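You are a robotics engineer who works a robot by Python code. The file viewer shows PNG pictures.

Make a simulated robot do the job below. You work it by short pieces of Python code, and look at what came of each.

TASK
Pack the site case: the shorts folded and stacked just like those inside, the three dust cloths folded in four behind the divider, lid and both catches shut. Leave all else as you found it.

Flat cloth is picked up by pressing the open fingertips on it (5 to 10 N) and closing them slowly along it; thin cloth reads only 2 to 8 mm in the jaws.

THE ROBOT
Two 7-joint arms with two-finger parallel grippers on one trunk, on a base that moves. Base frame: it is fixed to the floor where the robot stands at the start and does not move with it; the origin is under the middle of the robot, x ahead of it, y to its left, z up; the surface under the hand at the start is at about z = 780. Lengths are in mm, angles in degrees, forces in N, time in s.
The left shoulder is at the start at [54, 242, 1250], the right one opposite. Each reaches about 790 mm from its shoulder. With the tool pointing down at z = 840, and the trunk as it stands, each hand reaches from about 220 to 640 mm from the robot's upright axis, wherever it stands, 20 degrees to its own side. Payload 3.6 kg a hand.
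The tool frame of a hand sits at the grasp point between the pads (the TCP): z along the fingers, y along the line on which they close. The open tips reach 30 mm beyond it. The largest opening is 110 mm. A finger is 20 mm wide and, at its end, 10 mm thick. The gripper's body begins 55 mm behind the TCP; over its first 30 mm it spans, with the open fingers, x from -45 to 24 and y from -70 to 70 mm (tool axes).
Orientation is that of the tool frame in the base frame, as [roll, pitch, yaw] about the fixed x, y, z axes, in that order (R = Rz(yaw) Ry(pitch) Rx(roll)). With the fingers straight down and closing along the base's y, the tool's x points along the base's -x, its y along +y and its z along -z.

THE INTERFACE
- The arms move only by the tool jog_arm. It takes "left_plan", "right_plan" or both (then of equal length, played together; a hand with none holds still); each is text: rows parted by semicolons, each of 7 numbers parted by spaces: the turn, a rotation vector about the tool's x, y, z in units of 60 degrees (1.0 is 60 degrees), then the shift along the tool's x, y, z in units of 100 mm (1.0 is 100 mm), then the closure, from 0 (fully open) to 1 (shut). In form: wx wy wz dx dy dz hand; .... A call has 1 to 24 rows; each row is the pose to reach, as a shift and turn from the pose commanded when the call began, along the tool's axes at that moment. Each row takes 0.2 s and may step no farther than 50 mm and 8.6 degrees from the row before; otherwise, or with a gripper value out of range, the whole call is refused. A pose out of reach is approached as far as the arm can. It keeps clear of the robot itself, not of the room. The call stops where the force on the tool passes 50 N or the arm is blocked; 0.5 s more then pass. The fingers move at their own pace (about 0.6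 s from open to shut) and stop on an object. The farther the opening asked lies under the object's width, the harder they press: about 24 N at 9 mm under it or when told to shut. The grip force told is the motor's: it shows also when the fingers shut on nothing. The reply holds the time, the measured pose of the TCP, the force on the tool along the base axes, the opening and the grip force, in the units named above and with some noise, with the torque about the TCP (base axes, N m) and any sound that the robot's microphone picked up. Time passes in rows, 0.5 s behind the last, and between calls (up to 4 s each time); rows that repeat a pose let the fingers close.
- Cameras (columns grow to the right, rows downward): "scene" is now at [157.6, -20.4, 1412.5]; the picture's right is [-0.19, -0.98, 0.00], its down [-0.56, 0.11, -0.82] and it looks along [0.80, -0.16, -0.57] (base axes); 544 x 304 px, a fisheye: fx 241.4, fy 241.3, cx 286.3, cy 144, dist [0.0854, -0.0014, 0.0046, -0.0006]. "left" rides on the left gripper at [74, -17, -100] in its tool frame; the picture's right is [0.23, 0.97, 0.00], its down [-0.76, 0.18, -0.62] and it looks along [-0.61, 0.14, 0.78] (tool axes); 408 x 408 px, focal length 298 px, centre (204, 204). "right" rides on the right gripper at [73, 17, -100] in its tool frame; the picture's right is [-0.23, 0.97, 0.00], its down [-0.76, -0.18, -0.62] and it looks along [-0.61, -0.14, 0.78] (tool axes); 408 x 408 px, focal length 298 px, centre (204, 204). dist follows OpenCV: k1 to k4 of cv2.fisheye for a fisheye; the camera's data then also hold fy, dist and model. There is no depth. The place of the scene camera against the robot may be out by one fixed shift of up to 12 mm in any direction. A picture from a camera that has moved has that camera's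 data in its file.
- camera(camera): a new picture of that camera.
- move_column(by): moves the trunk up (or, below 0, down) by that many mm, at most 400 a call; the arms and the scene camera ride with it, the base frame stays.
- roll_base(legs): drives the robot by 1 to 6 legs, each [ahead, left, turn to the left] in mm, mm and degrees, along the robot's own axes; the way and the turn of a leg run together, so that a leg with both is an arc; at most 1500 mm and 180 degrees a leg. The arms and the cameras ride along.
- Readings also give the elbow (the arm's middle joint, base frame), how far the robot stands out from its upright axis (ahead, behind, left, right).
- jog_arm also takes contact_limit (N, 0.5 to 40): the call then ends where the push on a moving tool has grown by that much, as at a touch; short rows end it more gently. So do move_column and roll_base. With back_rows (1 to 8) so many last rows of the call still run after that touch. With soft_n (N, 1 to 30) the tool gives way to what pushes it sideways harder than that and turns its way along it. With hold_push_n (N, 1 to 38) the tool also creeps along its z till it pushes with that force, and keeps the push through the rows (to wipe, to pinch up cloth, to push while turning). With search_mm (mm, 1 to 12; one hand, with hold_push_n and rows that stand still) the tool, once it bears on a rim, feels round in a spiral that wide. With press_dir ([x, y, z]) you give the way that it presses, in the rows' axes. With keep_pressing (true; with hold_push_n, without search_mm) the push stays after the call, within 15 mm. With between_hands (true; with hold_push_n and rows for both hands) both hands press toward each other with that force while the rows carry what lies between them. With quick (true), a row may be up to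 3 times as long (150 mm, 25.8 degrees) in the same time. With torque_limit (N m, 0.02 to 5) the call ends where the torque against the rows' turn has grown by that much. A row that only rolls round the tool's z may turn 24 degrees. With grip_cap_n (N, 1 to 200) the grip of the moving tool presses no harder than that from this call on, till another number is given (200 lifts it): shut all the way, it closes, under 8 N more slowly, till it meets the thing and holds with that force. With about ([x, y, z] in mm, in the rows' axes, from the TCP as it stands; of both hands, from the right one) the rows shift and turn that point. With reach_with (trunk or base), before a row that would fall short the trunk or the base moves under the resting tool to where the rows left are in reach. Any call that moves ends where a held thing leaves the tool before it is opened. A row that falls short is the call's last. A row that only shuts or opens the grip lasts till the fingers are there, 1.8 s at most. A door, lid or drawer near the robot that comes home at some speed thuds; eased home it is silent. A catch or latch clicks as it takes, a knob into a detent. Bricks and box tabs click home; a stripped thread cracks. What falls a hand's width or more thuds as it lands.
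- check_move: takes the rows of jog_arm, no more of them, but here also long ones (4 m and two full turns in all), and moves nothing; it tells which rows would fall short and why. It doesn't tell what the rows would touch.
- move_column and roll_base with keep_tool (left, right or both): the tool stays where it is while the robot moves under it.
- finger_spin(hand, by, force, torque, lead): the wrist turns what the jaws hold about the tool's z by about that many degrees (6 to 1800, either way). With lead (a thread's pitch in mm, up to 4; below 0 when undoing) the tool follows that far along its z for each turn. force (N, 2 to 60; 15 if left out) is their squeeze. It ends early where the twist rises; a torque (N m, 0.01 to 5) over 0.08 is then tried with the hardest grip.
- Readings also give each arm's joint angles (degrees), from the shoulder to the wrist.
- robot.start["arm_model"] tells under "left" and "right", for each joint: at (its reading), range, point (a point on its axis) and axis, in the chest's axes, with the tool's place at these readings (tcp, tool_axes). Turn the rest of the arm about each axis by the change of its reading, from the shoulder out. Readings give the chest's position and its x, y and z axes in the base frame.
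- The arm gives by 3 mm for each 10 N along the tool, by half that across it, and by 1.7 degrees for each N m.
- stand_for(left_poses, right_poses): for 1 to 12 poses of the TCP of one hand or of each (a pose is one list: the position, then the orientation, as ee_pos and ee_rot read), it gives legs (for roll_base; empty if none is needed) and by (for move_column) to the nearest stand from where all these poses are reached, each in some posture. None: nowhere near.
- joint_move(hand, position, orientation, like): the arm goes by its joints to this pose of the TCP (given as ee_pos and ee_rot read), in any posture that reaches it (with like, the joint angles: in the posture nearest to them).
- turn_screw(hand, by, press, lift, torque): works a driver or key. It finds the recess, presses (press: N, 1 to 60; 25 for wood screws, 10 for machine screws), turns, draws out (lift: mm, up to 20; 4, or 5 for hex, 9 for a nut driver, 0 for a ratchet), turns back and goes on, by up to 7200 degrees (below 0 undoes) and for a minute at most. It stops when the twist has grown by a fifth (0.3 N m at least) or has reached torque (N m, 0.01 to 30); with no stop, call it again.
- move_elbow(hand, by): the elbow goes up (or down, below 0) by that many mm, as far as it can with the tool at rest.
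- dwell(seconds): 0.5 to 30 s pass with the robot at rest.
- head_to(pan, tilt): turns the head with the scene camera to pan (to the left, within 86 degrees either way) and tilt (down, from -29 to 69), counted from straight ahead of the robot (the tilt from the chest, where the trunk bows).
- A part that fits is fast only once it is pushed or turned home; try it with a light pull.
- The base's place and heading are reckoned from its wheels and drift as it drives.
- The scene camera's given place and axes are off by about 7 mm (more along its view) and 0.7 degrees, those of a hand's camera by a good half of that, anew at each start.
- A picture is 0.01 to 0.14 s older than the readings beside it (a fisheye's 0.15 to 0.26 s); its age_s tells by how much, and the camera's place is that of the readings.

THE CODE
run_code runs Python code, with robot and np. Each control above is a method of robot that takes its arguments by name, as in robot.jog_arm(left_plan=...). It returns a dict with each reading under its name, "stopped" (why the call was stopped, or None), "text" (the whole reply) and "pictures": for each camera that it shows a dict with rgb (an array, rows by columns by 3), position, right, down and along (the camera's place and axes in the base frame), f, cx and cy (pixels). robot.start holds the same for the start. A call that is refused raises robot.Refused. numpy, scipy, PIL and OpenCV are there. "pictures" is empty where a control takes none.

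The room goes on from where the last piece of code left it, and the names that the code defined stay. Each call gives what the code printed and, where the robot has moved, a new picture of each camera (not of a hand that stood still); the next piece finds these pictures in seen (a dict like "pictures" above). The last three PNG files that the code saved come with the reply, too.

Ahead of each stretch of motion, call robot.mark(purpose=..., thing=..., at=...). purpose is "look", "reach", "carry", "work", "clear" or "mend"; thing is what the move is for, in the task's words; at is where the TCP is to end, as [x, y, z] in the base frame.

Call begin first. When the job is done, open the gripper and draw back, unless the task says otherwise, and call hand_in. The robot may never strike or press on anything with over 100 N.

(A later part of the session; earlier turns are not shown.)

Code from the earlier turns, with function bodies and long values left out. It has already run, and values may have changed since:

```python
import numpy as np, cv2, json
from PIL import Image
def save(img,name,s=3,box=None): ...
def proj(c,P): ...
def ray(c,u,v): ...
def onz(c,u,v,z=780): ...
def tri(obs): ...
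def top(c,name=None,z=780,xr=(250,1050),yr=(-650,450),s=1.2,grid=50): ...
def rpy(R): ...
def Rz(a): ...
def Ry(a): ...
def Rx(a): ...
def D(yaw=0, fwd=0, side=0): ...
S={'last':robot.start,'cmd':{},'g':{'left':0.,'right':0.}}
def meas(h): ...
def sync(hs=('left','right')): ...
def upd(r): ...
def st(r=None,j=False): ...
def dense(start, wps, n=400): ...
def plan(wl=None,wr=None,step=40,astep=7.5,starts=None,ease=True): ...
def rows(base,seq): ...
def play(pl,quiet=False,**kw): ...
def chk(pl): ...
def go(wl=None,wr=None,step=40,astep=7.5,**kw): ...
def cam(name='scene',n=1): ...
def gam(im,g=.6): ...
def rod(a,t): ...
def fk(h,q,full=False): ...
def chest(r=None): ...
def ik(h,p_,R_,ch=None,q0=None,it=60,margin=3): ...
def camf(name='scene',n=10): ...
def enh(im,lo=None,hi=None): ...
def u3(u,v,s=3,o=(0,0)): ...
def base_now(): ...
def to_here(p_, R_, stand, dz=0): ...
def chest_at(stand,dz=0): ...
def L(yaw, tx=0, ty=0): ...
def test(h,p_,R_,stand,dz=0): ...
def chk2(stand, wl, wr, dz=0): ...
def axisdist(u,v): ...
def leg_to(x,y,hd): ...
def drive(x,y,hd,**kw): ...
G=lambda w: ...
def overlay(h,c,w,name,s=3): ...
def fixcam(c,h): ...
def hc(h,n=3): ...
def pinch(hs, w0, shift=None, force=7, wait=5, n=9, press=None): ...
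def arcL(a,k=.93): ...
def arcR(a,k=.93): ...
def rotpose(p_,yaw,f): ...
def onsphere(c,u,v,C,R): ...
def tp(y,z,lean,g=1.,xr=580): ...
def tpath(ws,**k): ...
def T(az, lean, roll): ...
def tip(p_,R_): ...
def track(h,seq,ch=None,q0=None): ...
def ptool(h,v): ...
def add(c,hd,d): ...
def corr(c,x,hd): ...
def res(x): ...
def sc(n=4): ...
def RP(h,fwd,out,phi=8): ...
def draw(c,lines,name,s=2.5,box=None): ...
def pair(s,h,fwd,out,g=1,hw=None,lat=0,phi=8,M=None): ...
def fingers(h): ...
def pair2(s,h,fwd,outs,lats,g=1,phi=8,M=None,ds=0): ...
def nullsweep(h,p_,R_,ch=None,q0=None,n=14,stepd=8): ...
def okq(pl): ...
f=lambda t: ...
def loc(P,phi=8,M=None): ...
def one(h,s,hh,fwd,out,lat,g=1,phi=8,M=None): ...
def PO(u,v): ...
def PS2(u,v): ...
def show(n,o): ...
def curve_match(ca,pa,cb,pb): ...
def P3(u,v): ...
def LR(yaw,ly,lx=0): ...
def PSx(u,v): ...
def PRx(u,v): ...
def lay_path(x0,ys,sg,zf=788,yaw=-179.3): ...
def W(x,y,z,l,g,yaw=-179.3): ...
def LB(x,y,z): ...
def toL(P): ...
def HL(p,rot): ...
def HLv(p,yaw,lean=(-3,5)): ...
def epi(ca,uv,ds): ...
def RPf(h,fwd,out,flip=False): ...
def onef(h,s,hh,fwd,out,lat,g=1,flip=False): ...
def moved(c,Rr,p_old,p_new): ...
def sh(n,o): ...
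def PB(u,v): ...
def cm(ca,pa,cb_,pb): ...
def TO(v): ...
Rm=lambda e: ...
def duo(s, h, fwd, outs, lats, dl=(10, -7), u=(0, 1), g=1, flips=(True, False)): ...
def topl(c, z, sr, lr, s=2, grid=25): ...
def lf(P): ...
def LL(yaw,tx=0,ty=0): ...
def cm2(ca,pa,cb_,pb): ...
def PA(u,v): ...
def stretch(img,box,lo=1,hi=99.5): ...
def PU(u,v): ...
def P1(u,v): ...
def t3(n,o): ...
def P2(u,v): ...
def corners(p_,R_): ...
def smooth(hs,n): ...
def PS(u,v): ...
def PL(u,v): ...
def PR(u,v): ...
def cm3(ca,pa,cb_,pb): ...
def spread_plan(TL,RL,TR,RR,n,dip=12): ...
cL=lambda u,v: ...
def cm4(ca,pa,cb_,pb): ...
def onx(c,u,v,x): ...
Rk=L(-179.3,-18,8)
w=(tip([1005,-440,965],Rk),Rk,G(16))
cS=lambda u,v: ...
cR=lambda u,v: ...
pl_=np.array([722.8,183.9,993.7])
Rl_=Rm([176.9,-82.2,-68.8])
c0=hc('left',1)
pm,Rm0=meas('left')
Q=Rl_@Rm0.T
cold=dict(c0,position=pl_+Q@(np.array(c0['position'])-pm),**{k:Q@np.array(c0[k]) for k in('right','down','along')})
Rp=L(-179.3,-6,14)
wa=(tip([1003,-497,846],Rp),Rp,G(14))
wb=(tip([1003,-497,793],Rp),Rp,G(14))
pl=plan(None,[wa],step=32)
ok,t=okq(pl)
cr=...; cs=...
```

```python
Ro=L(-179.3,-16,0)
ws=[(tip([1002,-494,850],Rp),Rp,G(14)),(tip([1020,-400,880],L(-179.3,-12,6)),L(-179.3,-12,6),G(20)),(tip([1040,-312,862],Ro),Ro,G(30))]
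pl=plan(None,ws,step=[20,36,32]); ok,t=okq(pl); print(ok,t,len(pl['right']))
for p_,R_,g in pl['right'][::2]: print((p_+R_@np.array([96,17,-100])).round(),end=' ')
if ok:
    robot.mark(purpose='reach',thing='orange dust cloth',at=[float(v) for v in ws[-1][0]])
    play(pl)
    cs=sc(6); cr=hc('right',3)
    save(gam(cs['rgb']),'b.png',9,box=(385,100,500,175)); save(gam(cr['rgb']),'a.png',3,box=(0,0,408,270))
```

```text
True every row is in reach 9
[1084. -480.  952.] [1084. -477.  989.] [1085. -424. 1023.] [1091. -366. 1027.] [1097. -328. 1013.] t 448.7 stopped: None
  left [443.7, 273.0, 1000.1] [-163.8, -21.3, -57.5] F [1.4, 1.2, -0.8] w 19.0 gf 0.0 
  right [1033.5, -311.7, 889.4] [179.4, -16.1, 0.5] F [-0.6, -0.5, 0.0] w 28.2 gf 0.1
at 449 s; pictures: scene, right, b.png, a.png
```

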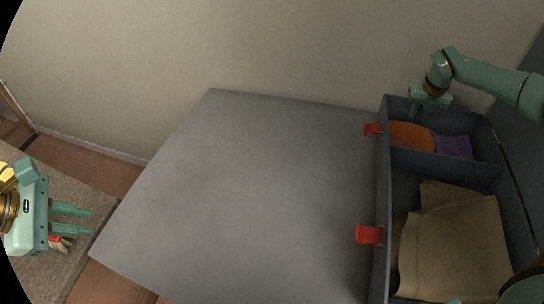

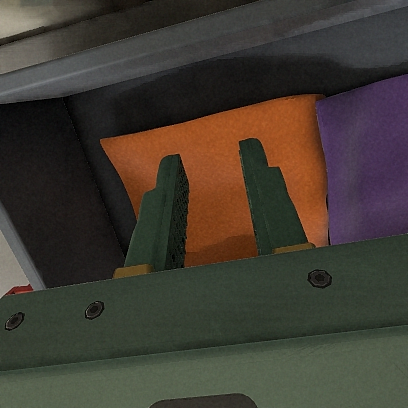

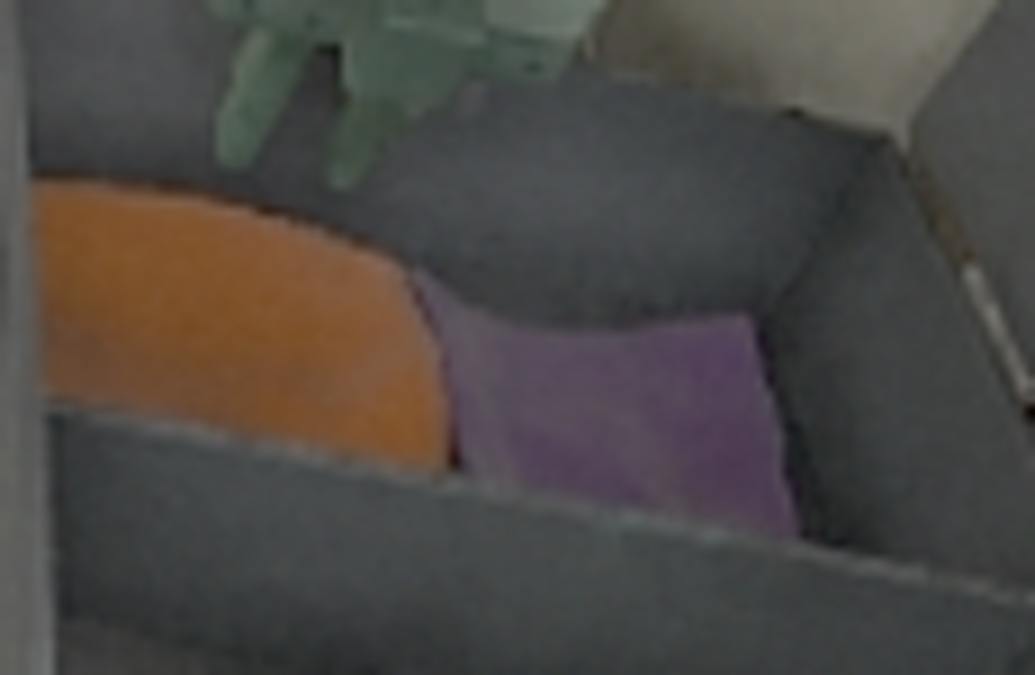

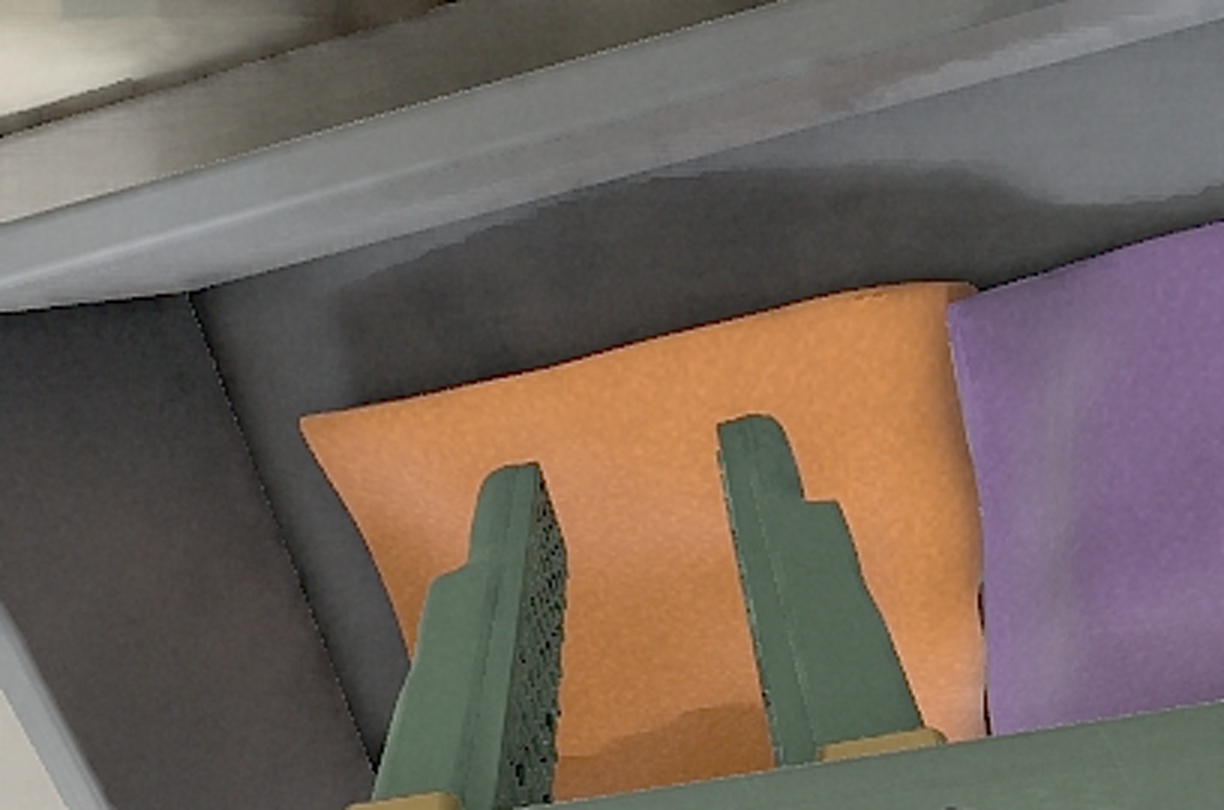

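```python
wb=(tip([1038,-312,790],Ro),Ro,G(30))
robot.mark(purpose='work',thing='orange dust cloth',at=[float(v) for v in wb[0]])
play(plan(None,[(tip([1038,-312,826],Ro),Ro,G(30))],step=18,ease=False),quiet=True)
play(plan(None,[wb],step=12,ease=False),contact_limit=4)
print('tip',ptool('right',[0,0,30]).round(1))
cs=sc(4); cr=hc('right',2)
save(gam(cs['rgb']),'b.png',9,box=(385,100,500,175)); save(gam(cr['rgb']),'a.png',3,box=(0,0,408,270))
```

```text
!! right off by 6.8 0.5
t 451.9 stopped: stopped in row 3 (right hand): the force on the tool changed by as much as was asked; the commanded pose now lies on the row's line, as far along as the tool got
  left [443.2, 273.1, 1000.1] [-163.8, -21.3, -57.5] F [0.9, 0.7, -1.0] w 19.0 gf 0.0 
  right [1030.4, -311.5, 825.6] [179.7, -16.2, 0.3] F [-0.3, -1.2, 1.3] w 31.1 gf 0.1 
tip [1038.8 -311.6  796.8]
at 452 s; pictures: scene, right, b.png, a.png
```

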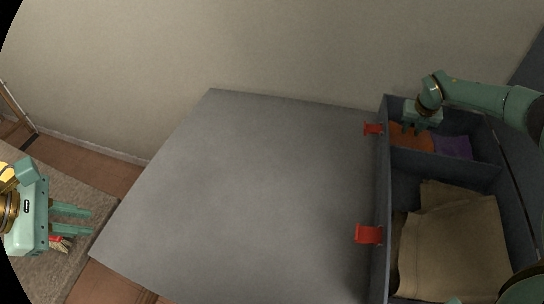

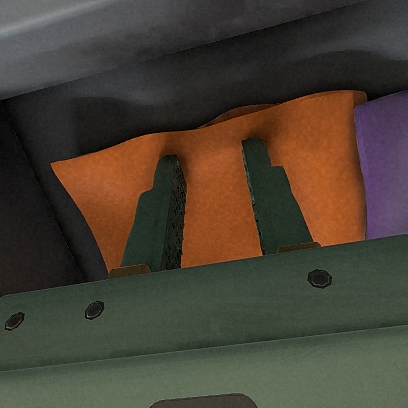

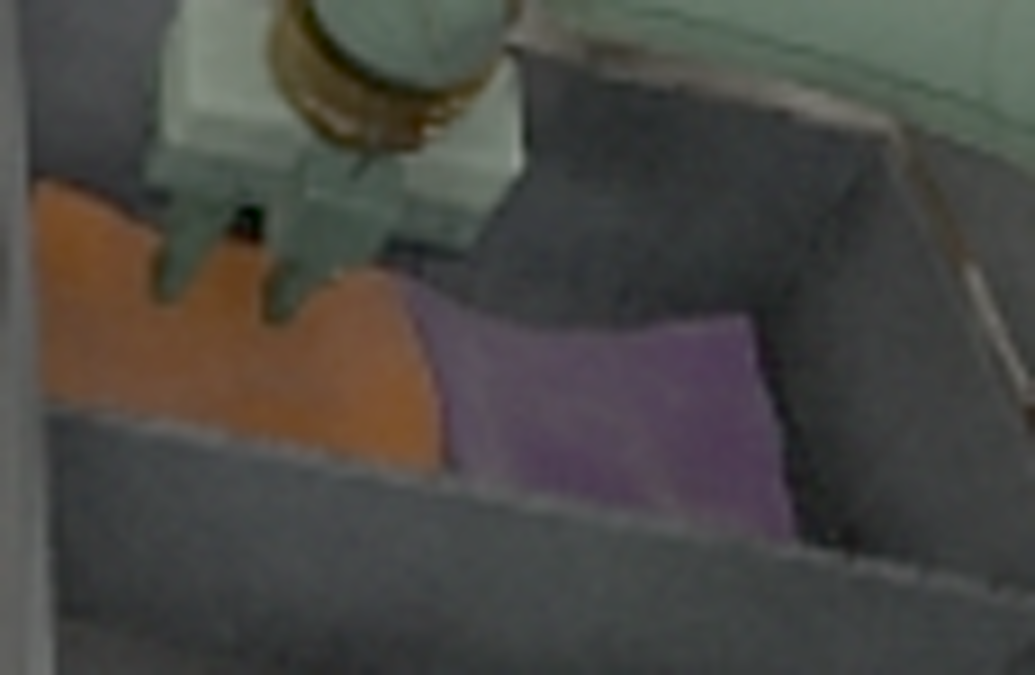

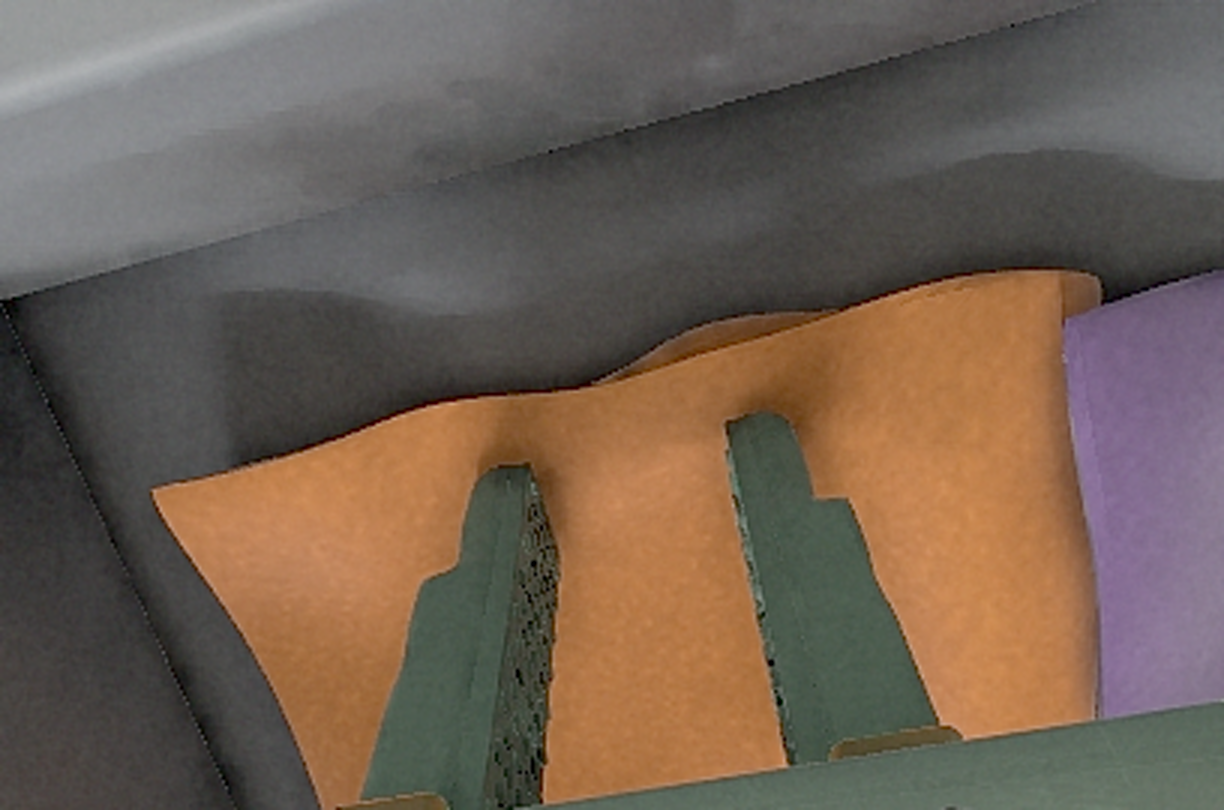

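```python
cr=hc('right',10)
im=cr['rgb'].astype(float); im=(np.clip(im/150,0,1)**.55*255).astype(np.uint8)
save(im,'a.png',6,box=(35,80,235,215)); save(im,'b.png',6,box=(185,70,385,160))
Image.fromarray(top(dict(cr,rgb=im),None,796,(980,1100),(-420,-200),5,25)).save('c.png')
```

```text
at 452 s; pictures: a.png, b.png, c.png
```

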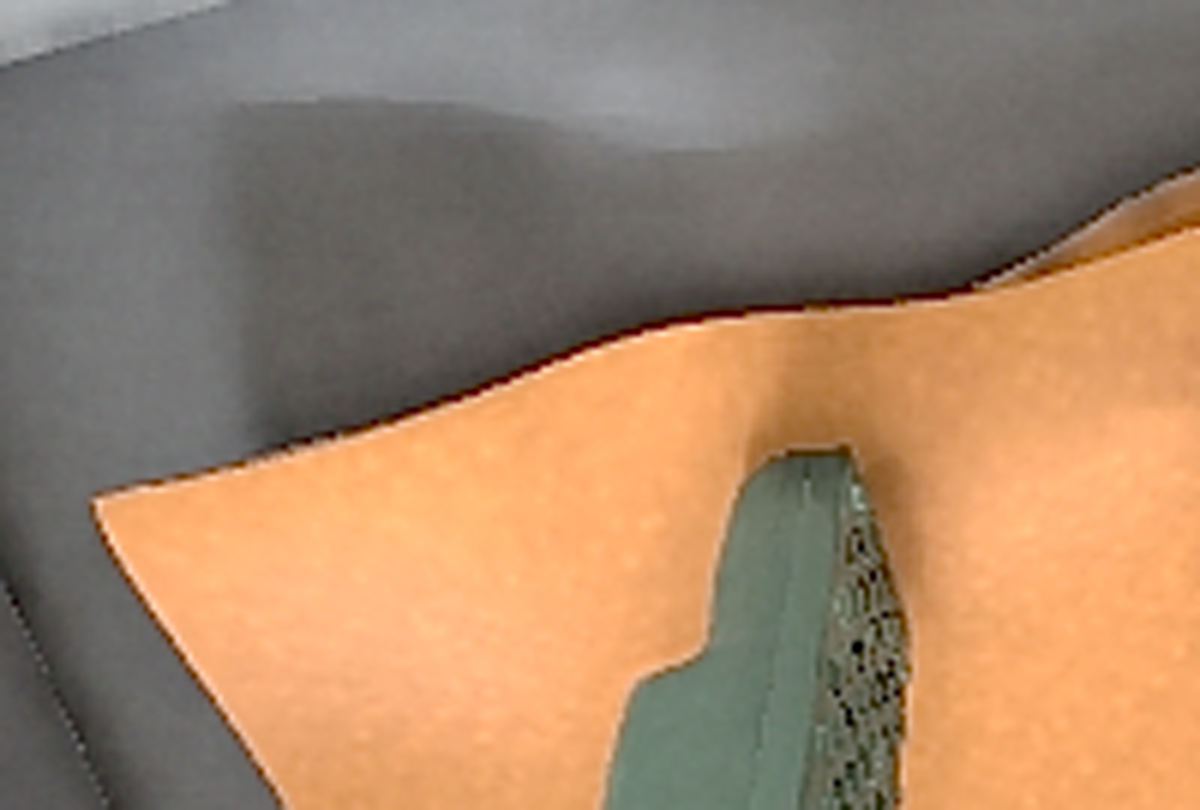

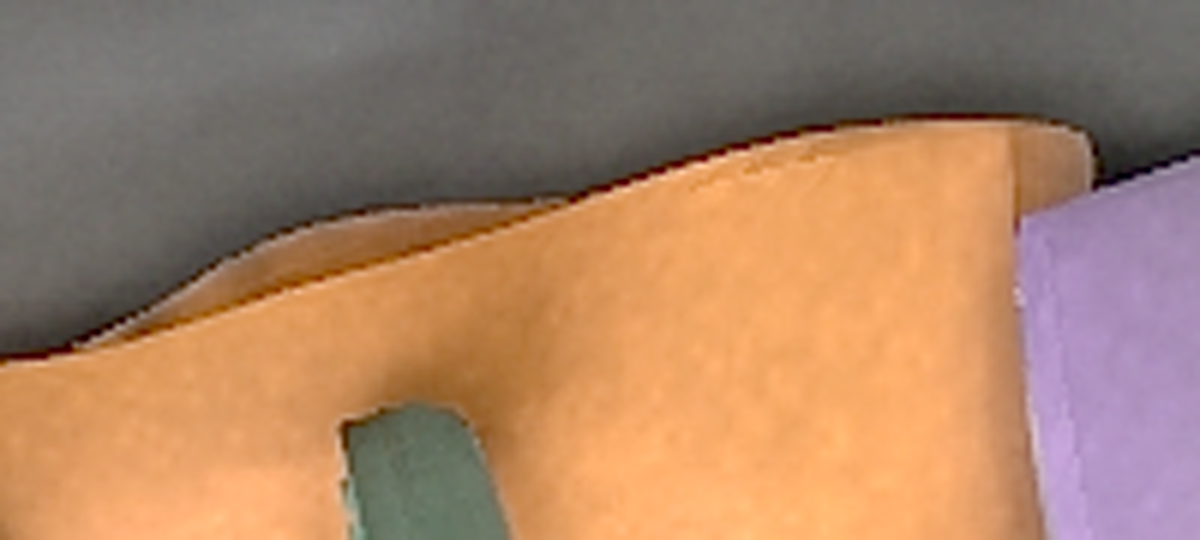

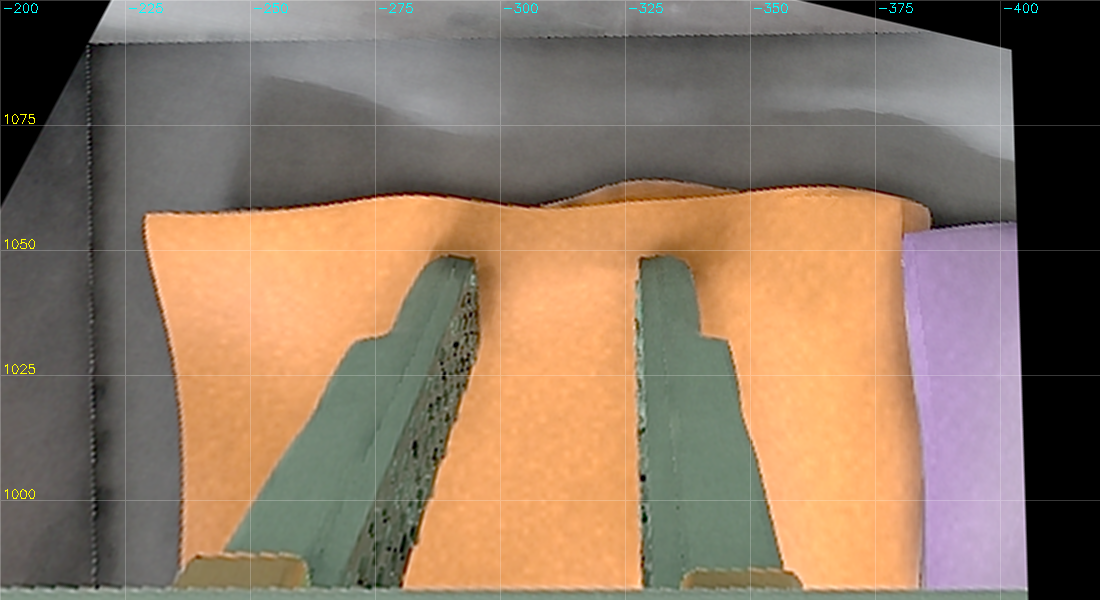

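```python
print(S['last']['trunk travel left (down, up)'],S['last']['stands out'],S['last']['chest axes'])
HY,HZ,LRAD=-567.,892.,360.
def lidR(al,beta=0,flip=False):
    # fingers point toward the hinge; al: hand's angle about the hinge (0: level, from +y; 90: from above); beta: fingers turned toward +x
    R_=Rx(al-90)@Ry(-beta)@D(180 if flip else 0); return R_
def lidP(th,x,r): return np.array([x,HY+r*np.cos(np.radians(th)),HZ+r*np.sin(np.radians(th))])
print(lidR(0).round(2))
def run_ik(h,poses,stand,dz,q0):
    ch=chest_at(stand,dz); q=np.array(q0,float); out=[]
    for p_,R_ in poses:
        q,e,ea,pts=ik(h,p_,R_,ch,q,it=60); out.append((q.copy(),e,ea,pts))
    return out
qL=S['last']['left_joint angles']
for stand,dz in [((255,-190,-30),86),((255,-230,-20),86),((255,-164,-35),86),((255,-250,-30),0)]:
  for xg,beta,flip in [(720,20,False),(720,20,True),(545,0,True)]:
    poses=[(tip(lidP(th,xg,LRAD-15),lidR(al,beta,flip)),lidR(al,beta,flip)) for th,al in [(100,72),(80,65),(60,52),(40,38),(20,22),(2,8)]]
    seed=np.array([104,41,-62,116,-108,117,-48+(90 if flip else -90)],float)
    o=run_ik('left',poses,stand,dz,seed)
    print(stand,dz,xg,beta,flip)
    for k in (0,2,5):
        q,e,ea,pts=o[k]; print('   ',round(e),round(ea),q.round().astype(int).tolist(),'reach',round(np.linalg.norm(pts[5]-pts[1])),'elbow',pts[3].round())
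```

```text
[-282.0, 481.0] [560.0, 320.0, 600.0, 660.0] [[0.78, 0.6039, -0.1638], [-0.6122, 0.7907, -0.0002], [0.1294, 0.1005, 0.9865]]
[[-1.  0.  0.]
 [ 0.  0. -1.]
 [ 0. -1. -0.]]
(255, -190, -30) 86 720 20 False
    15 2 [121, -20, -90, 36, -122, 98, -120] reach 589 elbow [ 604. -265. 1355.]
    0 0 [112, 38, -83, 123, -136, 88, -79] reach 337 elbow [ 7.500e+02 -1.000e+00  1.313e+03]
    0 0 [-11, 53, -25, 114, -155, -16, -76] reach 377 elbow [ 527.  215. 1058.]
(255, -190, -30) 86 720 20 True
    15 2 [121, -20, -90, 36, -122, 98, 60] reach 589 elbow [ 604. -265. 1355.]
    0 0 [112, 38, -83, 123, -136, 88, 101] reach 337 elbow [ 7.500e+02 -1.000e+00  1.313e+03]
    0 0 [-11, 53, -25, 114, -155, -16, 104] reach 377 elbow [ 527.  215. 1058.]
(255, -190, -30) 86 545 0 True
    15 3 [130, -20, -96, 52, -88, 90, 77] reach 566 elbow [ 588. -255. 1395.]
    0 0 [131, 29, -93, 135, -109, 63, 128] reach 286 elbow [ 718.  -30. 1402.]
    0 0 [-17, 61, -41, 124, -161, -22, 101] reach 333 elbow [ 527.  239. 1091.]
(255, -230, -20) 86 720 20 False
    33 5 [120, -20, -84, 45, -125, 97, -116] reach 576 elbow [ 613. -243. 1353.]
    0 0 [107, 31, -78, 120, -135, 88, -86] reach 351 elbow [ 719.    6. 1294.]
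    0 0 [8, 57, -44, 109, -158, -19, -67] reach 396 elbow [ 513.  203. 1066.]
(255, -230, -20) 86 720 20 True
    33 5 [120, -20, -84, 45, -125, 97, 64] reach 577 elbow [ 613. -243. 1353.]
    0 0 [107, 31, -78, 120, -135, 88, 94] reach 351 elbow [ 719.    6. 1294.]
    0 0 [8, 57, -44, 109, -158, -19, 113] reach 396 elbow [ 513.  203. 1066.]
(255, -230, -20) 86 545 0 True
    31 7 [134, -20, -94, 59, -83, 83, 80] reach 550 elbow [ 585. -233. 1410.]
    0 0 [133, 26, -95, 134, -102, 55, 121] reach 291 elbow [ 678.   -7. 1413.]
    0 0 [9, 67, -65, 121, -158, -26, 106] reach 345 elbow [ 515.  229. 1103.]
(255, -164, -35) 86 720 20 False
    12 1 [120, -20, -90, 30, -124, 100, -122] reach 595 elbow [ 598. -270. 1351.]
    0 0 [112, 40, -83, 124, -138, 91, -77] reach 336 elbow [ 765.   -8. 1311.]
    0 0 [-17, 50, -19, 116, -151, -14, -83] reach 370 elbow [ 534.  222. 1052.]
(255, -164, -35) 86 720 20 True
    12 1 [120, -20, -90, 30, -124, 100, 58] reach 595 elbow [ 598. -270. 1351.]
    0 0 [112, 40, -83, 124, -138, 91, 103] reach 336 elbow [ 765.   -8. 1311.]
    0 0 [-17, 50, -19, 115, -151, -14, 97] reach 370 elbow [ 534.  222. 1052.]
(255, -164, -35) 86 545 0 True
    11 1 [125, -20, -90, 47, -100, 97, 74] reach 574 elbow [ 589. -264. 1376.]
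    0 0 [120, 30, -83, 134, -119, 78, 125] reach 289 elbow [ 750.  -55. 1355.]
    0 0 [-24, 56, -35, 125, -160, -20, 97] reach 329 elbow [ 534.  244. 1082.]
(255, -250, -30) 0 720 20 False
    0 0 [128, -16, -80, 37, -131, 115, -131] reach 588 elbow [ 607. -301. 1310.]
    0 0 [109, 43, -61, 124, -133, 109, -97] reach 335 elbow [ 748.  -31. 1223.]
    0 0 [94, 89, -144, 129, -94, -44, -104] reach 314 elbow [ 618.  182. 1140.]
(255, -250, -30) 0 720 20 True
    0 0 [128, -16, -80, 36, -131, 115, 49] reach 588 elbow [ 607. -301. 1310.]
    0 0 [109, 43, -61, 124, -133, 109, 83] reach 335 elbow [ 748.  -31. 1223.]
    0 0 [94, 89, -144, 129, -94, -44, 76] reach 314 elbow [ 618.  182. 1140.]
(255, -250, -30) 0 545 0 True
    0 0 [128, -17, -70, 52, -119, 120, 66] reach 564 elbow [ 599. -304. 1315.]
    0 0 [106, 27, -47, 134, -121, 116, 103] reach 288 elbow [ 750. -114. 1219.]
    0 0 [76, 91, -144, 140, 39, 41, -125] reach 263 elbow [ 602.  192. 1139.]
at 452 s; pictures: none, as the robot has not moved
```

```python
c0=robot.start['pictures']['scene']; print({k:c0[k] for k in c0 if k!='rgb'})
wall=[[x,-715,z] for x in range(300,1101,50) for z in (940,1100,1250)]
lid=[[x,-646,1250] for x in range(500,1101,50)]
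draw(dict(c0,rgb=gam(c0['rgb'])),[(wall,(255,0,0)),(lid,(0,255,0))],'a.png',2.4)
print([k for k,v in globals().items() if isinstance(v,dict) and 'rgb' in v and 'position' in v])
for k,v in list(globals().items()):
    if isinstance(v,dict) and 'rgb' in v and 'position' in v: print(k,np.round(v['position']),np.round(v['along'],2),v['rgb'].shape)
```

```text
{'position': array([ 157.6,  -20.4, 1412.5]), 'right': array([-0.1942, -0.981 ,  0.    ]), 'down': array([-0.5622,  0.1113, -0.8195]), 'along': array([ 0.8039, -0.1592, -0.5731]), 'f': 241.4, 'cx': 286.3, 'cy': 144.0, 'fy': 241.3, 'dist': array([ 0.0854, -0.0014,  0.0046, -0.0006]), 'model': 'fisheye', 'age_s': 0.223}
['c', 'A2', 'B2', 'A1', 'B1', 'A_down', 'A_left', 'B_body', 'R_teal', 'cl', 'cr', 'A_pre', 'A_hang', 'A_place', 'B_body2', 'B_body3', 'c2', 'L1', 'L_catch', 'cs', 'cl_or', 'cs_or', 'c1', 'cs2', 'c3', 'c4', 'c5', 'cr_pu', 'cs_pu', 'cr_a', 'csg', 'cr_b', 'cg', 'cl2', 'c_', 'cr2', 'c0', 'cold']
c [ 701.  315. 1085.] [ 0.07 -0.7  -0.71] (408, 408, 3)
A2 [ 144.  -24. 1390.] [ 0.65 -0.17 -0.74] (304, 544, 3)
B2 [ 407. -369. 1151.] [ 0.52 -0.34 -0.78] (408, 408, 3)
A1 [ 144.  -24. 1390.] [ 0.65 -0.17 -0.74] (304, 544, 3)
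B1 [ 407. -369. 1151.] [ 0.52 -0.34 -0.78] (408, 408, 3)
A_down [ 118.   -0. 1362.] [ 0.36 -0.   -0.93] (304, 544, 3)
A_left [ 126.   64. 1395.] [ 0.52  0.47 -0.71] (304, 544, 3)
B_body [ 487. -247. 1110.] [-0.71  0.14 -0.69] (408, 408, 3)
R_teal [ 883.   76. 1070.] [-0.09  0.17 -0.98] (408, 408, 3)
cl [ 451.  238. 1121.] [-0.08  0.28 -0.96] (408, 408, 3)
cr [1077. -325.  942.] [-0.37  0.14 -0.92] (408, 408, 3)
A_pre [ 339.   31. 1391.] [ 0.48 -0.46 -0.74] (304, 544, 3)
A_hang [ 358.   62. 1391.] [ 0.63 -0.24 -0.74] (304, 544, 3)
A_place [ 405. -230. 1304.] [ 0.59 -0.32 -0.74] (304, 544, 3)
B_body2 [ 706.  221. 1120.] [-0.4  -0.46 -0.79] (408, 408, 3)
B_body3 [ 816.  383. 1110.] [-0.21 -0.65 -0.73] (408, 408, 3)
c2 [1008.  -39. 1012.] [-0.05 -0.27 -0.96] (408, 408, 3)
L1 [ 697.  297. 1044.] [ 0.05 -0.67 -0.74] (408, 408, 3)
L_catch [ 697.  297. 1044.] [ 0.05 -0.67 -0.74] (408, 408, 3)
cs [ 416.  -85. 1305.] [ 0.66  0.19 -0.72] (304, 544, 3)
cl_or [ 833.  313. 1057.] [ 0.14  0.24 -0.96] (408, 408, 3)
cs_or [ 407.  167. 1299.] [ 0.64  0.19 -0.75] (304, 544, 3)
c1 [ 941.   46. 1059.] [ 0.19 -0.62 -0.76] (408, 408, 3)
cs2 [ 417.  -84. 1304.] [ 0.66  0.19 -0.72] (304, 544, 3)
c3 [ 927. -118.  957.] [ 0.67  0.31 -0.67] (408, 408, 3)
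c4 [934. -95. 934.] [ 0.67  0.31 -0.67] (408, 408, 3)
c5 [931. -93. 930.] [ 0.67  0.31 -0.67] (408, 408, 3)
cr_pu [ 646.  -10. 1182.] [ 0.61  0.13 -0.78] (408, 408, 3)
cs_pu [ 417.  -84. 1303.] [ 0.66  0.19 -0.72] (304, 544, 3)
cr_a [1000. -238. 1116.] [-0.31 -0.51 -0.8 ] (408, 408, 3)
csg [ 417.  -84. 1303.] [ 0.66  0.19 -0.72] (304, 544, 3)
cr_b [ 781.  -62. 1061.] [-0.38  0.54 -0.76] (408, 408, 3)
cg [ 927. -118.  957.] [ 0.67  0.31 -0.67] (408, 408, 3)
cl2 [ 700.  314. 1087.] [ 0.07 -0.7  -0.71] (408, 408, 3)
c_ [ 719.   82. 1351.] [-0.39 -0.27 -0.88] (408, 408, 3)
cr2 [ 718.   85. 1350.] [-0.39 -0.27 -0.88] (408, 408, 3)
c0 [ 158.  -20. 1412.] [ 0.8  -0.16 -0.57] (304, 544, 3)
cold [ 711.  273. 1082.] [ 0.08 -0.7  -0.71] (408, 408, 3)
at 452 s; pictures: a.png
```

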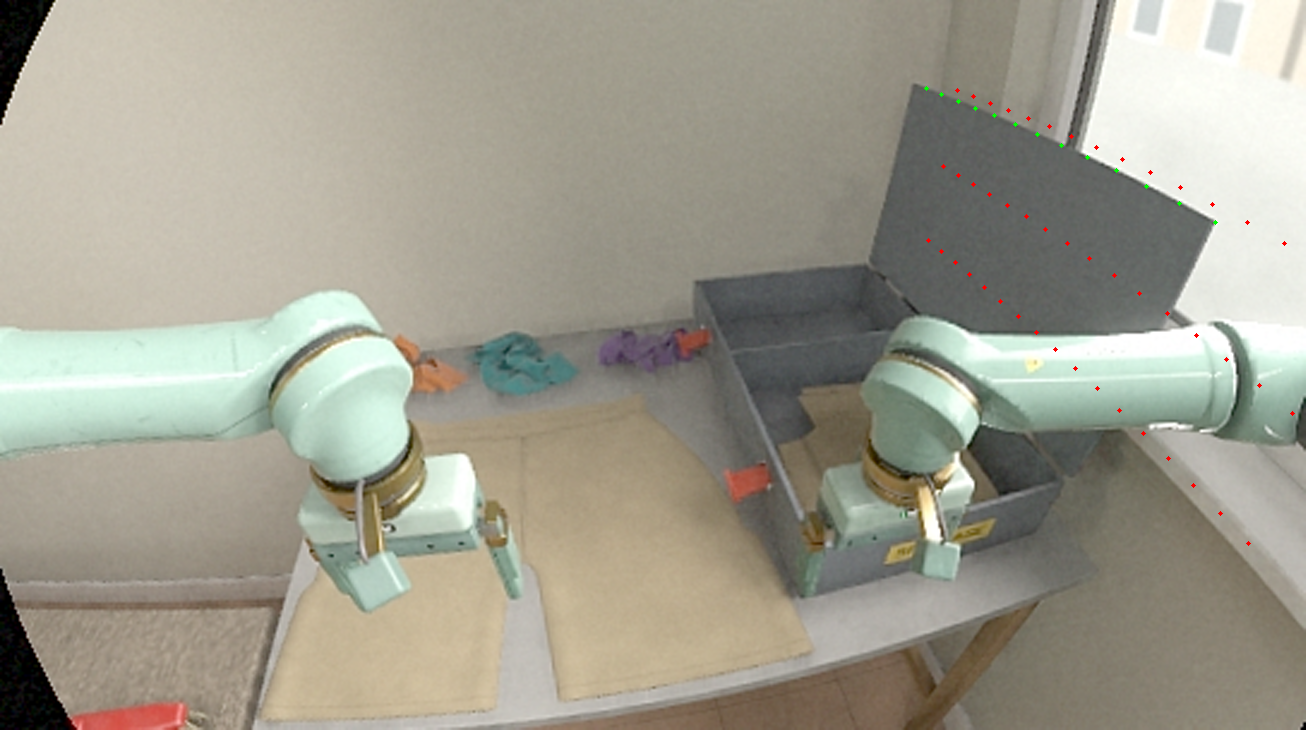

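```python
arc=[(100,60,30,335),(85,60,27,338),(70,55,22,342),(55,46,17,345),(40,36,12,346),(20,22,6,346),(2,8,0,348)]
def arc_poses(xg,arc): return [(tip(lidP(th,xg,r),lidR(al,be)),lidR(al,be)) for th,al,be,r in arc]
for stand in [(255,-130,-45),(255,-110,-50),(255,-150,-40)]:
    o=run_ik('left',arc_poses(740,arc),stand,86,[104,41,-62,116,-108,117,-110])
    print(stand)
    for k in (0,2,4,6):
        q,e,ea,pts=o[k]; print('   ',round(e),round(ea),q.round().astype(int).tolist(),'reach',round(np.linalg.norm(pts[5]-pts[1])),'elbow',pts[3].round(),'sh',pts[1].round())
    for x in (617,924):
        R_=lidR(25,0 if x<700 else 15); q,e,ea,pts=ik('left',tip([x,-195,900],R_),R_,chest_at(stand,86),o[-1][0]); print('   catch',x,round(e),q.round().astype(int).tolist(),round(np.linalg.norm(pts[5]-pts[1])))
    R_=L(-90,-25,0); print('   right',test('right',tip([680,-380,905],R_),R_,stand,86))
```

```text
(255, -130, -45)
    0 0 [112, -1, -84, 57, -149, 99, -99] reach 556 elbow [ 671. -250. 1324.] sh [ 482.  -11. 1252.]
    0 0 [109, 36, -77, 111, -146, 106, -88] reach 388 elbow [ 782.  -84. 1302.] sh [ 482.  -11. 1252.]
    11 1 [74, 81, -65, 141, -139, 53, -72] reach 256 elbow [ 747.  153. 1231.] sh [ 482.  -11. 1252.]
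    0 0 [83, 72, -144, 106, -94, -64, -84] reach 409 elbow [ 760.  121. 1196.] sh [ 482.  -11. 1252.]
   catch 617 0 [78, 80, -144, 133, -72, -43, -133] 293
   catch 924 0 [98, 74, -144, 90, -103, -38, -74] 466
   right e0/0 reach 472 q[84, 2, -99, 88, -145, 74, -61] wrist[374, 56, -90] elbow[363, -554, 1162]
(255, -110, -50)
    0 0 [112, 3, -84, 58, -151, 100, -99] reach 553 elbow [ 679. -252. 1323.] sh [ 491.  -11. 1252.]
    0 0 [109, 40, -77, 112, -147, 107, -87] reach 384 elbow [ 791.  -89. 1301.] sh [ 491.  -11. 1252.]
    17 2 [77, 86, -69, 141, -138, 52, -69] reach 256 elbow [ 760.  149. 1243.] sh [ 491.  -11. 1252.]
    0 0 [81, 75, -143, 107, -90, -66, -86] reach 403 elbow [ 773.  114. 1198.] sh [ 491.  -11. 1252.]
   catch 617 0 [75, 81, -144, 134, -69, -49, -133] 288
   catch 924 0 [98, 80, -144, 92, -101, -37, -77] 458
   right e0/0 reach 493 q[83, -2, -99, 82, -141, 71, -68] wrist[383, 79, -89] elbow[343, -524, 1162]
(255, -150, -40)
    0 0 [112, -5, -83, 55, -148, 97, -100] reach 558 elbow [ 662. -249. 1324.] sh [ 471.  -12. 1252.]
    0 0 [108, 32, -76, 110, -145, 104, -89] reach 393 elbow [ 772.  -79. 1302.] sh [ 471.  -12. 1252.]
    3 0 [71, 77, -62, 141, -139, 56, -76] reach 256 elbow [ 732.  157. 1218.] sh [ 471.  -12. 1252.]
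    0 0 [84, 68, -143, 104, -98, -62, -81] reach 416 elbow [ 745.  127. 1194.] sh [ 471.  -12. 1252.]
   catch 617 0 [80, 79, -143, 132, -77, -37, -131] 298
   catch 924 0 [98, 68, -144, 87, -104, -39, -70] 475
   right e0/0 reach 452 q[84, 6, -100, 94, -149, 77, -55] wrist[365, 35, -92] elbow[385, -580, 1162]
at 452 s; pictures: none, as the robot has not moved
```

```python
arc=[(100,60,34,335),(85,60,26,338),(70,56,14,342),(55,48,4,345),(40,38,0,346),(20,24,0,346),(2,10,0,348)]
for stand,dz,xg in [((240,-164,-42),86,800),((240,-164,-42),0,800),((225,-190,-42),86,780),((225,-190,-50),86,790)]:
    o=run_ik('left',arc_poses(xg,arc),stand,dz,[104,41,-62,116,-108,117,-110])
    print(stand,dz,xg)
    for k in (0,2,3,4,5,6):
        q,e,ea,pts=o[k]; print('   ',round(e),round(ea),q.round().astype(int).tolist(),'reach',round(np.linalg.norm(pts[5]-pts[1])),'elbow',pts[3].round(),'sh',pts[1].round())
    for x in (617,924):
        R_=lidR(25,0 if x<700 else 15); q,e,ea,pts=ik('left',tip([x,-195,900],R_),R_,chest_at(stand,dz),o[-1][0]); print('   catch',x,round(e),q.round().astype(int).tolist(),round(np.linalg.norm(pts[5]-pts[1])))
    R_=L(-90,-25,0); print('   right',test('right',tip([680,-380,905],R_),R_,stand,dz))
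```

```text
(240, -164, -42) 86 800
    0 0 [110, 2, -83, 55, -151, 94, -104] reach 560 elbow [ 676. -252. 1315.] sh [ 460.  -34. 1252.]
    0 0 [103, 41, -69, 99, -134, 98, -107] reach 435 elbow [ 771.  -65. 1278.] sh [ 460.  -34. 1252.]
    0 0 [86, 61, -57, 112, -117, 84, -111] reach 385 elbow [ 763.   45. 1228.] sh [ 460.  -34. 1252.]
    0 0 [61, 81, -49, 120, -94, 52, -120] reach 353 elbow [ 715.  147. 1223.] sh [ 460.  -34. 1252.]
    13 3 [129, 96, -144, 119, -45, 21, -169] reach 355 elbow [ 669.  199. 1224.] sh [ 460.  -34. 1252.]
    89 19 [121, 103, -144, 123, -47, 14, -169] reach 338 elbow [ 638.  221. 1211.] sh [ 460.  -34. 1252.]
   catch 617 0 [80, 85, -144, 130, -89, -35, -122] 305
   catch 924 14 [-2, 51, 4, 88, -86, 41, -169] 473
   right e0/0 reach 474 q[83, 0, -99, 87, -148, 76, -57] wrist[365, 69, -92] elbow[377, -571, 1161]
(240, -164, -42) 0 800
    0 0 [120, -4, -81, 39, -145, 97, -115] reach 586 elbow [ 638. -266. 1277.] sh [ 460.  -34. 1166.]
    0 0 [114, 37, -69, 89, -130, 107, -115] reach 470 elbow [ 760.  -82. 1243.] sh [ 460.  -34. 1166.]
    0 0 [99, 56, -56, 105, -116, 97, -116] reach 413 elbow [ 769.   20. 1180.] sh [ 460.  -34. 1166.]
    0 0 [72, 78, -43, 117, -96, 70, -120] reach 363 elbow [ 726.  131. 1145.] sh [ 460.  -34. 1166.]
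    0 0 [68, 97, -75, 121, -37, 27, -169] reach 346 elbow [ 665.  203. 1178.] sh [ 460.  -34. 1166.]
    58 11 [135, 114, -144, 123, -56, 31, -169] reach 338 elbow [ 597.  235. 1081.] sh [ 460.  -34. 1166.]
   catch 617 23 [109, 114, -144, 141, -62, 14, -169] 256
   catch 924 27 [129, 94, -144, 106, -42, 16, -169] 409
   right e0/0 reach 455 q[93, 1, -95, 93, -141, 83, -59] wrist[351, 70, -7] elbow[382, -583, 1129]
(225, -190, -42) 86 780
    0 0 [111, 8, -84, 66, -152, 98, -101] reach 535 elbow [ 683. -252. 1317.] sh [ 445.  -60. 1252.]
    0 0 [103, 46, -69, 104, -133, 99, -106] reach 415 elbow [ 757.  -66. 1277.] sh [ 445.  -60. 1252.]
    0 0 [85, 66, -56, 116, -114, 82, -111] reach 369 elbow [ 740.   46. 1232.] sh [ 445.  -60. 1252.]
    0 0 [61, 87, -51, 122, -87, 48, -124] reach 342 elbow [ 683.  144. 1244.] sh [ 445.  -60. 1252.]
    11 2 [131, 103, -144, 119, -53, 29, -169] reach 354 elbow [ 625.  192. 1202.] sh [ 445.  -60. 1252.]
    93 18 [126, 113, -144, 123, -57, 26, -169] reach 340 elbow [ 577.  216. 1182.] sh [ 445.  -60. 1252.]
   catch 617 0 [82, 91, -144, 128, -106, -32, -108] 317
   catch 924 61 [120, 91, -144, 104, -39, 9, -169] 417
   right e0/0 reach 490 q[83, -5, -99, 82, -147, 76, -57] wrist[359, 99, -93] elbow[378, -573, 1160]
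(225, -190, -50) 86 790
    0 0 [111, 22, -84, 78, -155, 103, -99] reach 504 elbow [ 720. -257. 1315.] sh [ 461.  -91. 1252.]
    0 0 [103, 59, -68, 111, -131, 100, -105] reach 390 elbow [ 773.  -68. 1274.] sh [ 461.  -91. 1252.]
    0 0 [85, 82, -57, 120, -107, 76, -111] reach 350 elbow [ 740.   52. 1250.] sh [ 461.  -91. 1252.]
    0 0 [73, 103, -68, 125, -73, 41, -132] reach 331 elbow [ 675.  135. 1282.] sh [ 461.  -91. 1252.]
    0 0 [141, 127, -140, 117, -75, 52, -169] reach 366 elbow [ 586.  163. 1119.] sh [ 461.  -91. 1252.]
    61 14 [151, 144, -144, 113, -88, 59, -169] reach 379 elbow [ 527.  137. 1048.] sh [ 461.  -91. 1252.]
   catch 617 47 [116, 144, -144, 137, -87, 40, -169] 273
   catch 924 30 [167, 143, -144, 96, -107, 62, -169] 444
   right e0/0 reach 518 q[81, -16, -99, 73, -144, 74, -64] wrist[341, 153, -96] elbow[354, -543, 1157]
at 452 s; pictures: none, as the robot has not moved
```

```python
arc=[(100,62,32,335),(85,62,26,338),(70,60,14,342),(55,55,4,345),(40,50,0,346),(20,46,0,346),(2,44,0,348)]
for stand,dz,xg in [((235,-180,-40),86,790),((235,-180,-40),140,790),((235,-220,-30),86,790),((235,-250,-22),86,780)]:
    o=run_ik('left',arc_poses(xg,arc),stand,dz,[104,41,-62,116,-108,117,-110])
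    print(stand,dz,xg)
    for k in (0,2,3,4,5,6):
        q,e,ea,pts=o[k]; print('   ',round(e),round(ea),q.round().astype(int).tolist(),'reach',round(np.linalg.norm(pts[5]-pts[1])),'elbow',pts[3].round(),'sh',pts[1].round())
    for x,al in ((617,40),(924,40)):
        R_=lidR(al,10); q,e,ea,pts=ik('left',tip([x,-195,900],R_),R_,chest_at(stand,dz),o[-1][0]); print('   catch',x,round(e),q.round().astype(int).tolist(),round(np.linalg.norm(pts[5]-pts[1])))
    R_=L(-90,-25,0); print('   right',test('right',tip([680,-380,905],R_),R_,stand,dz))
```

```text
(235, -180, -40) 86 790
    0 0 [111, 1, -83, 55, -148, 96, -107] reach 560 elbow [ 669. -256. 1320.] sh [ 451.  -42. 1252.]
    0 0 [106, 39, -72, 97, -133, 102, -110] reach 441 elbow [ 760.  -76. 1290.] sh [ 451.  -42. 1252.]
    0 0 [93, 57, -62, 109, -119, 93, -115] reach 395 elbow [ 757.   23. 1243.] sh [ 451.  -42. 1252.]
    0 0 [74, 74, -55, 118, -106, 74, -120] reach 361 elbow [ 721.  114. 1220.] sh [ 451.  -42. 1252.]
    0 0 [54, 87, -59, 120, -91, 43, -130] reach 352 elbow [ 680.  171. 1234.] sh [ 451.  -42. 1252.]
    0 0 [43, 83, -67, 110, -75, 25, -148] reach 392 elbow [ 682.  164. 1204.] sh [ 451.  -42. 1252.]
   catch 617 6 [83, 85, -144, 141, -37, -40, -169] 256
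   catch 924 0 [19, 67, -25, 84, -79, 43, -169] 484
   right e0/0 reach 472 q[83, 0, -100, 88, -149, 77, -55] wrist[361, 71, -93] elbow[387, -581, 1161]
(235, -180, -40) 140 790
    0 0 [105, 3, -84, 60, -152, 93, -101] reach 549 elbow [ 681. -252. 1342.] sh [ 451.  -42. 1306.]
    0 0 [99, 40, -73, 101, -136, 96, -105] reach 426 elbow [ 763.  -68. 1314.] sh [ 451.  -42. 1306.]
    0 0 [86, 59, -63, 112, -121, 85, -112] reach 385 elbow [ 753.   34. 1275.] sh [ 451.  -42. 1306.]
    0 0 [68, 74, -58, 118, -107, 65, -119] reach 360 elbow [ 716.  119. 1263.] sh [ 451.  -42. 1306.]
    0 0 [49, 84, -63, 116, -91, 36, -131] reach 369 elbow [ 685.  162. 1268.] sh [ 451.  -42. 1306.]
    0 0 [37, 77, -66, 103, -69, 22, -158] reach 421 elbow [ 684.  150. 1225.] sh [ 451.  -42. 1306.]
   catch 617 0 [44, 80, -108, 132, -40, -39, -169] 296
   catch 924 15 [12, 54, -10, 79, -98, 50, -169] 501
   right e0/0 reach 492 q[77, -1, -102, 82, -152, 72, -54] wrist[370, 71, -146] elbow[381, -568, 1181]
(235, -220, -30) 86 790
    0 0 [111, -8, -81, 51, -145, 92, -109] reach 567 elbow [ 645. -257. 1320.] sh [ 423.  -47. 1252.]
    0 0 [106, 30, -72, 93, -130, 99, -113] reach 456 elbow [ 733.  -74. 1292.] sh [ 423.  -47. 1252.]
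    0 0 [93, 47, -63, 104, -118, 93, -120] reach 415 elbow [ 729.   19. 1241.] sh [ 423.  -47. 1252.]
    0 0 [77, 62, -56, 112, -108, 80, -127] reach 385 elbow [ 695.  101. 1203.] sh [ 423.  -47. 1252.]
    0 0 [55, 74, -54, 113, -96, 56, -138] reach 378 elbow [ 648.  162. 1187.] sh [ 423.  -47. 1252.]
    0 0 [41, 71, -57, 104, -86, 41, -153] reach 415 elbow [ 635.  163. 1156.] sh [ 423.  -47. 1252.]
   catch 617 0 [-32, 71, -10, 139, -161, 24, -89] 264
   catch 924 6 [38, 58, -37, 79, -90, 52, -169] 500
   right e0/0 reach 440 q[84, 6, -101, 97, -155, 83, -43] wrist[348, 35, -95] elbow[438, -621, 1164]
(235, -250, -22) 86 780
    0 0 [112, -15, -81, 49, -143, 90, -110] reach 569 elbow [ 623. -258. 1321.] sh [ 397.  -52. 1252.]
    0 0 [106, 23, -72, 91, -129, 98, -116] reach 463 elbow [ 707.  -74. 1294.] sh [ 397.  -52. 1252.]
    0 0 [94, 39, -64, 101, -117, 93, -124] reach 426 elbow [ 703.   16. 1241.] sh [ 397.  -52. 1252.]
    0 0 [79, 54, -58, 108, -109, 83, -132] reach 399 elbow [ 670.   93. 1196.] sh [ 397.  -52. 1252.]
    0 0 [58, 65, -55, 110, -100, 64, -143] reach 393 elbow [ 618.  151. 1162.] sh [ 397.  -52. 1252.]
    0 0 [45, 63, -56, 100, -92, 51, -157] reach 429 elbow [ 598.  153. 1127.] sh [ 397.  -52. 1252.]
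   catch 617 0 [6, 79, -47, 136, -156, 19, -86] 281
   catch 924 17 [44, 50, -39, 74, -99, 59, -169] 515
   right e0/0 reach 417 q[84, 11, -102, 104, -159, 88, -36] wrist[338, 9, -96] elbow[481, -643, 1164]
at 452 s; pictures: none, as the robot has not moved
```

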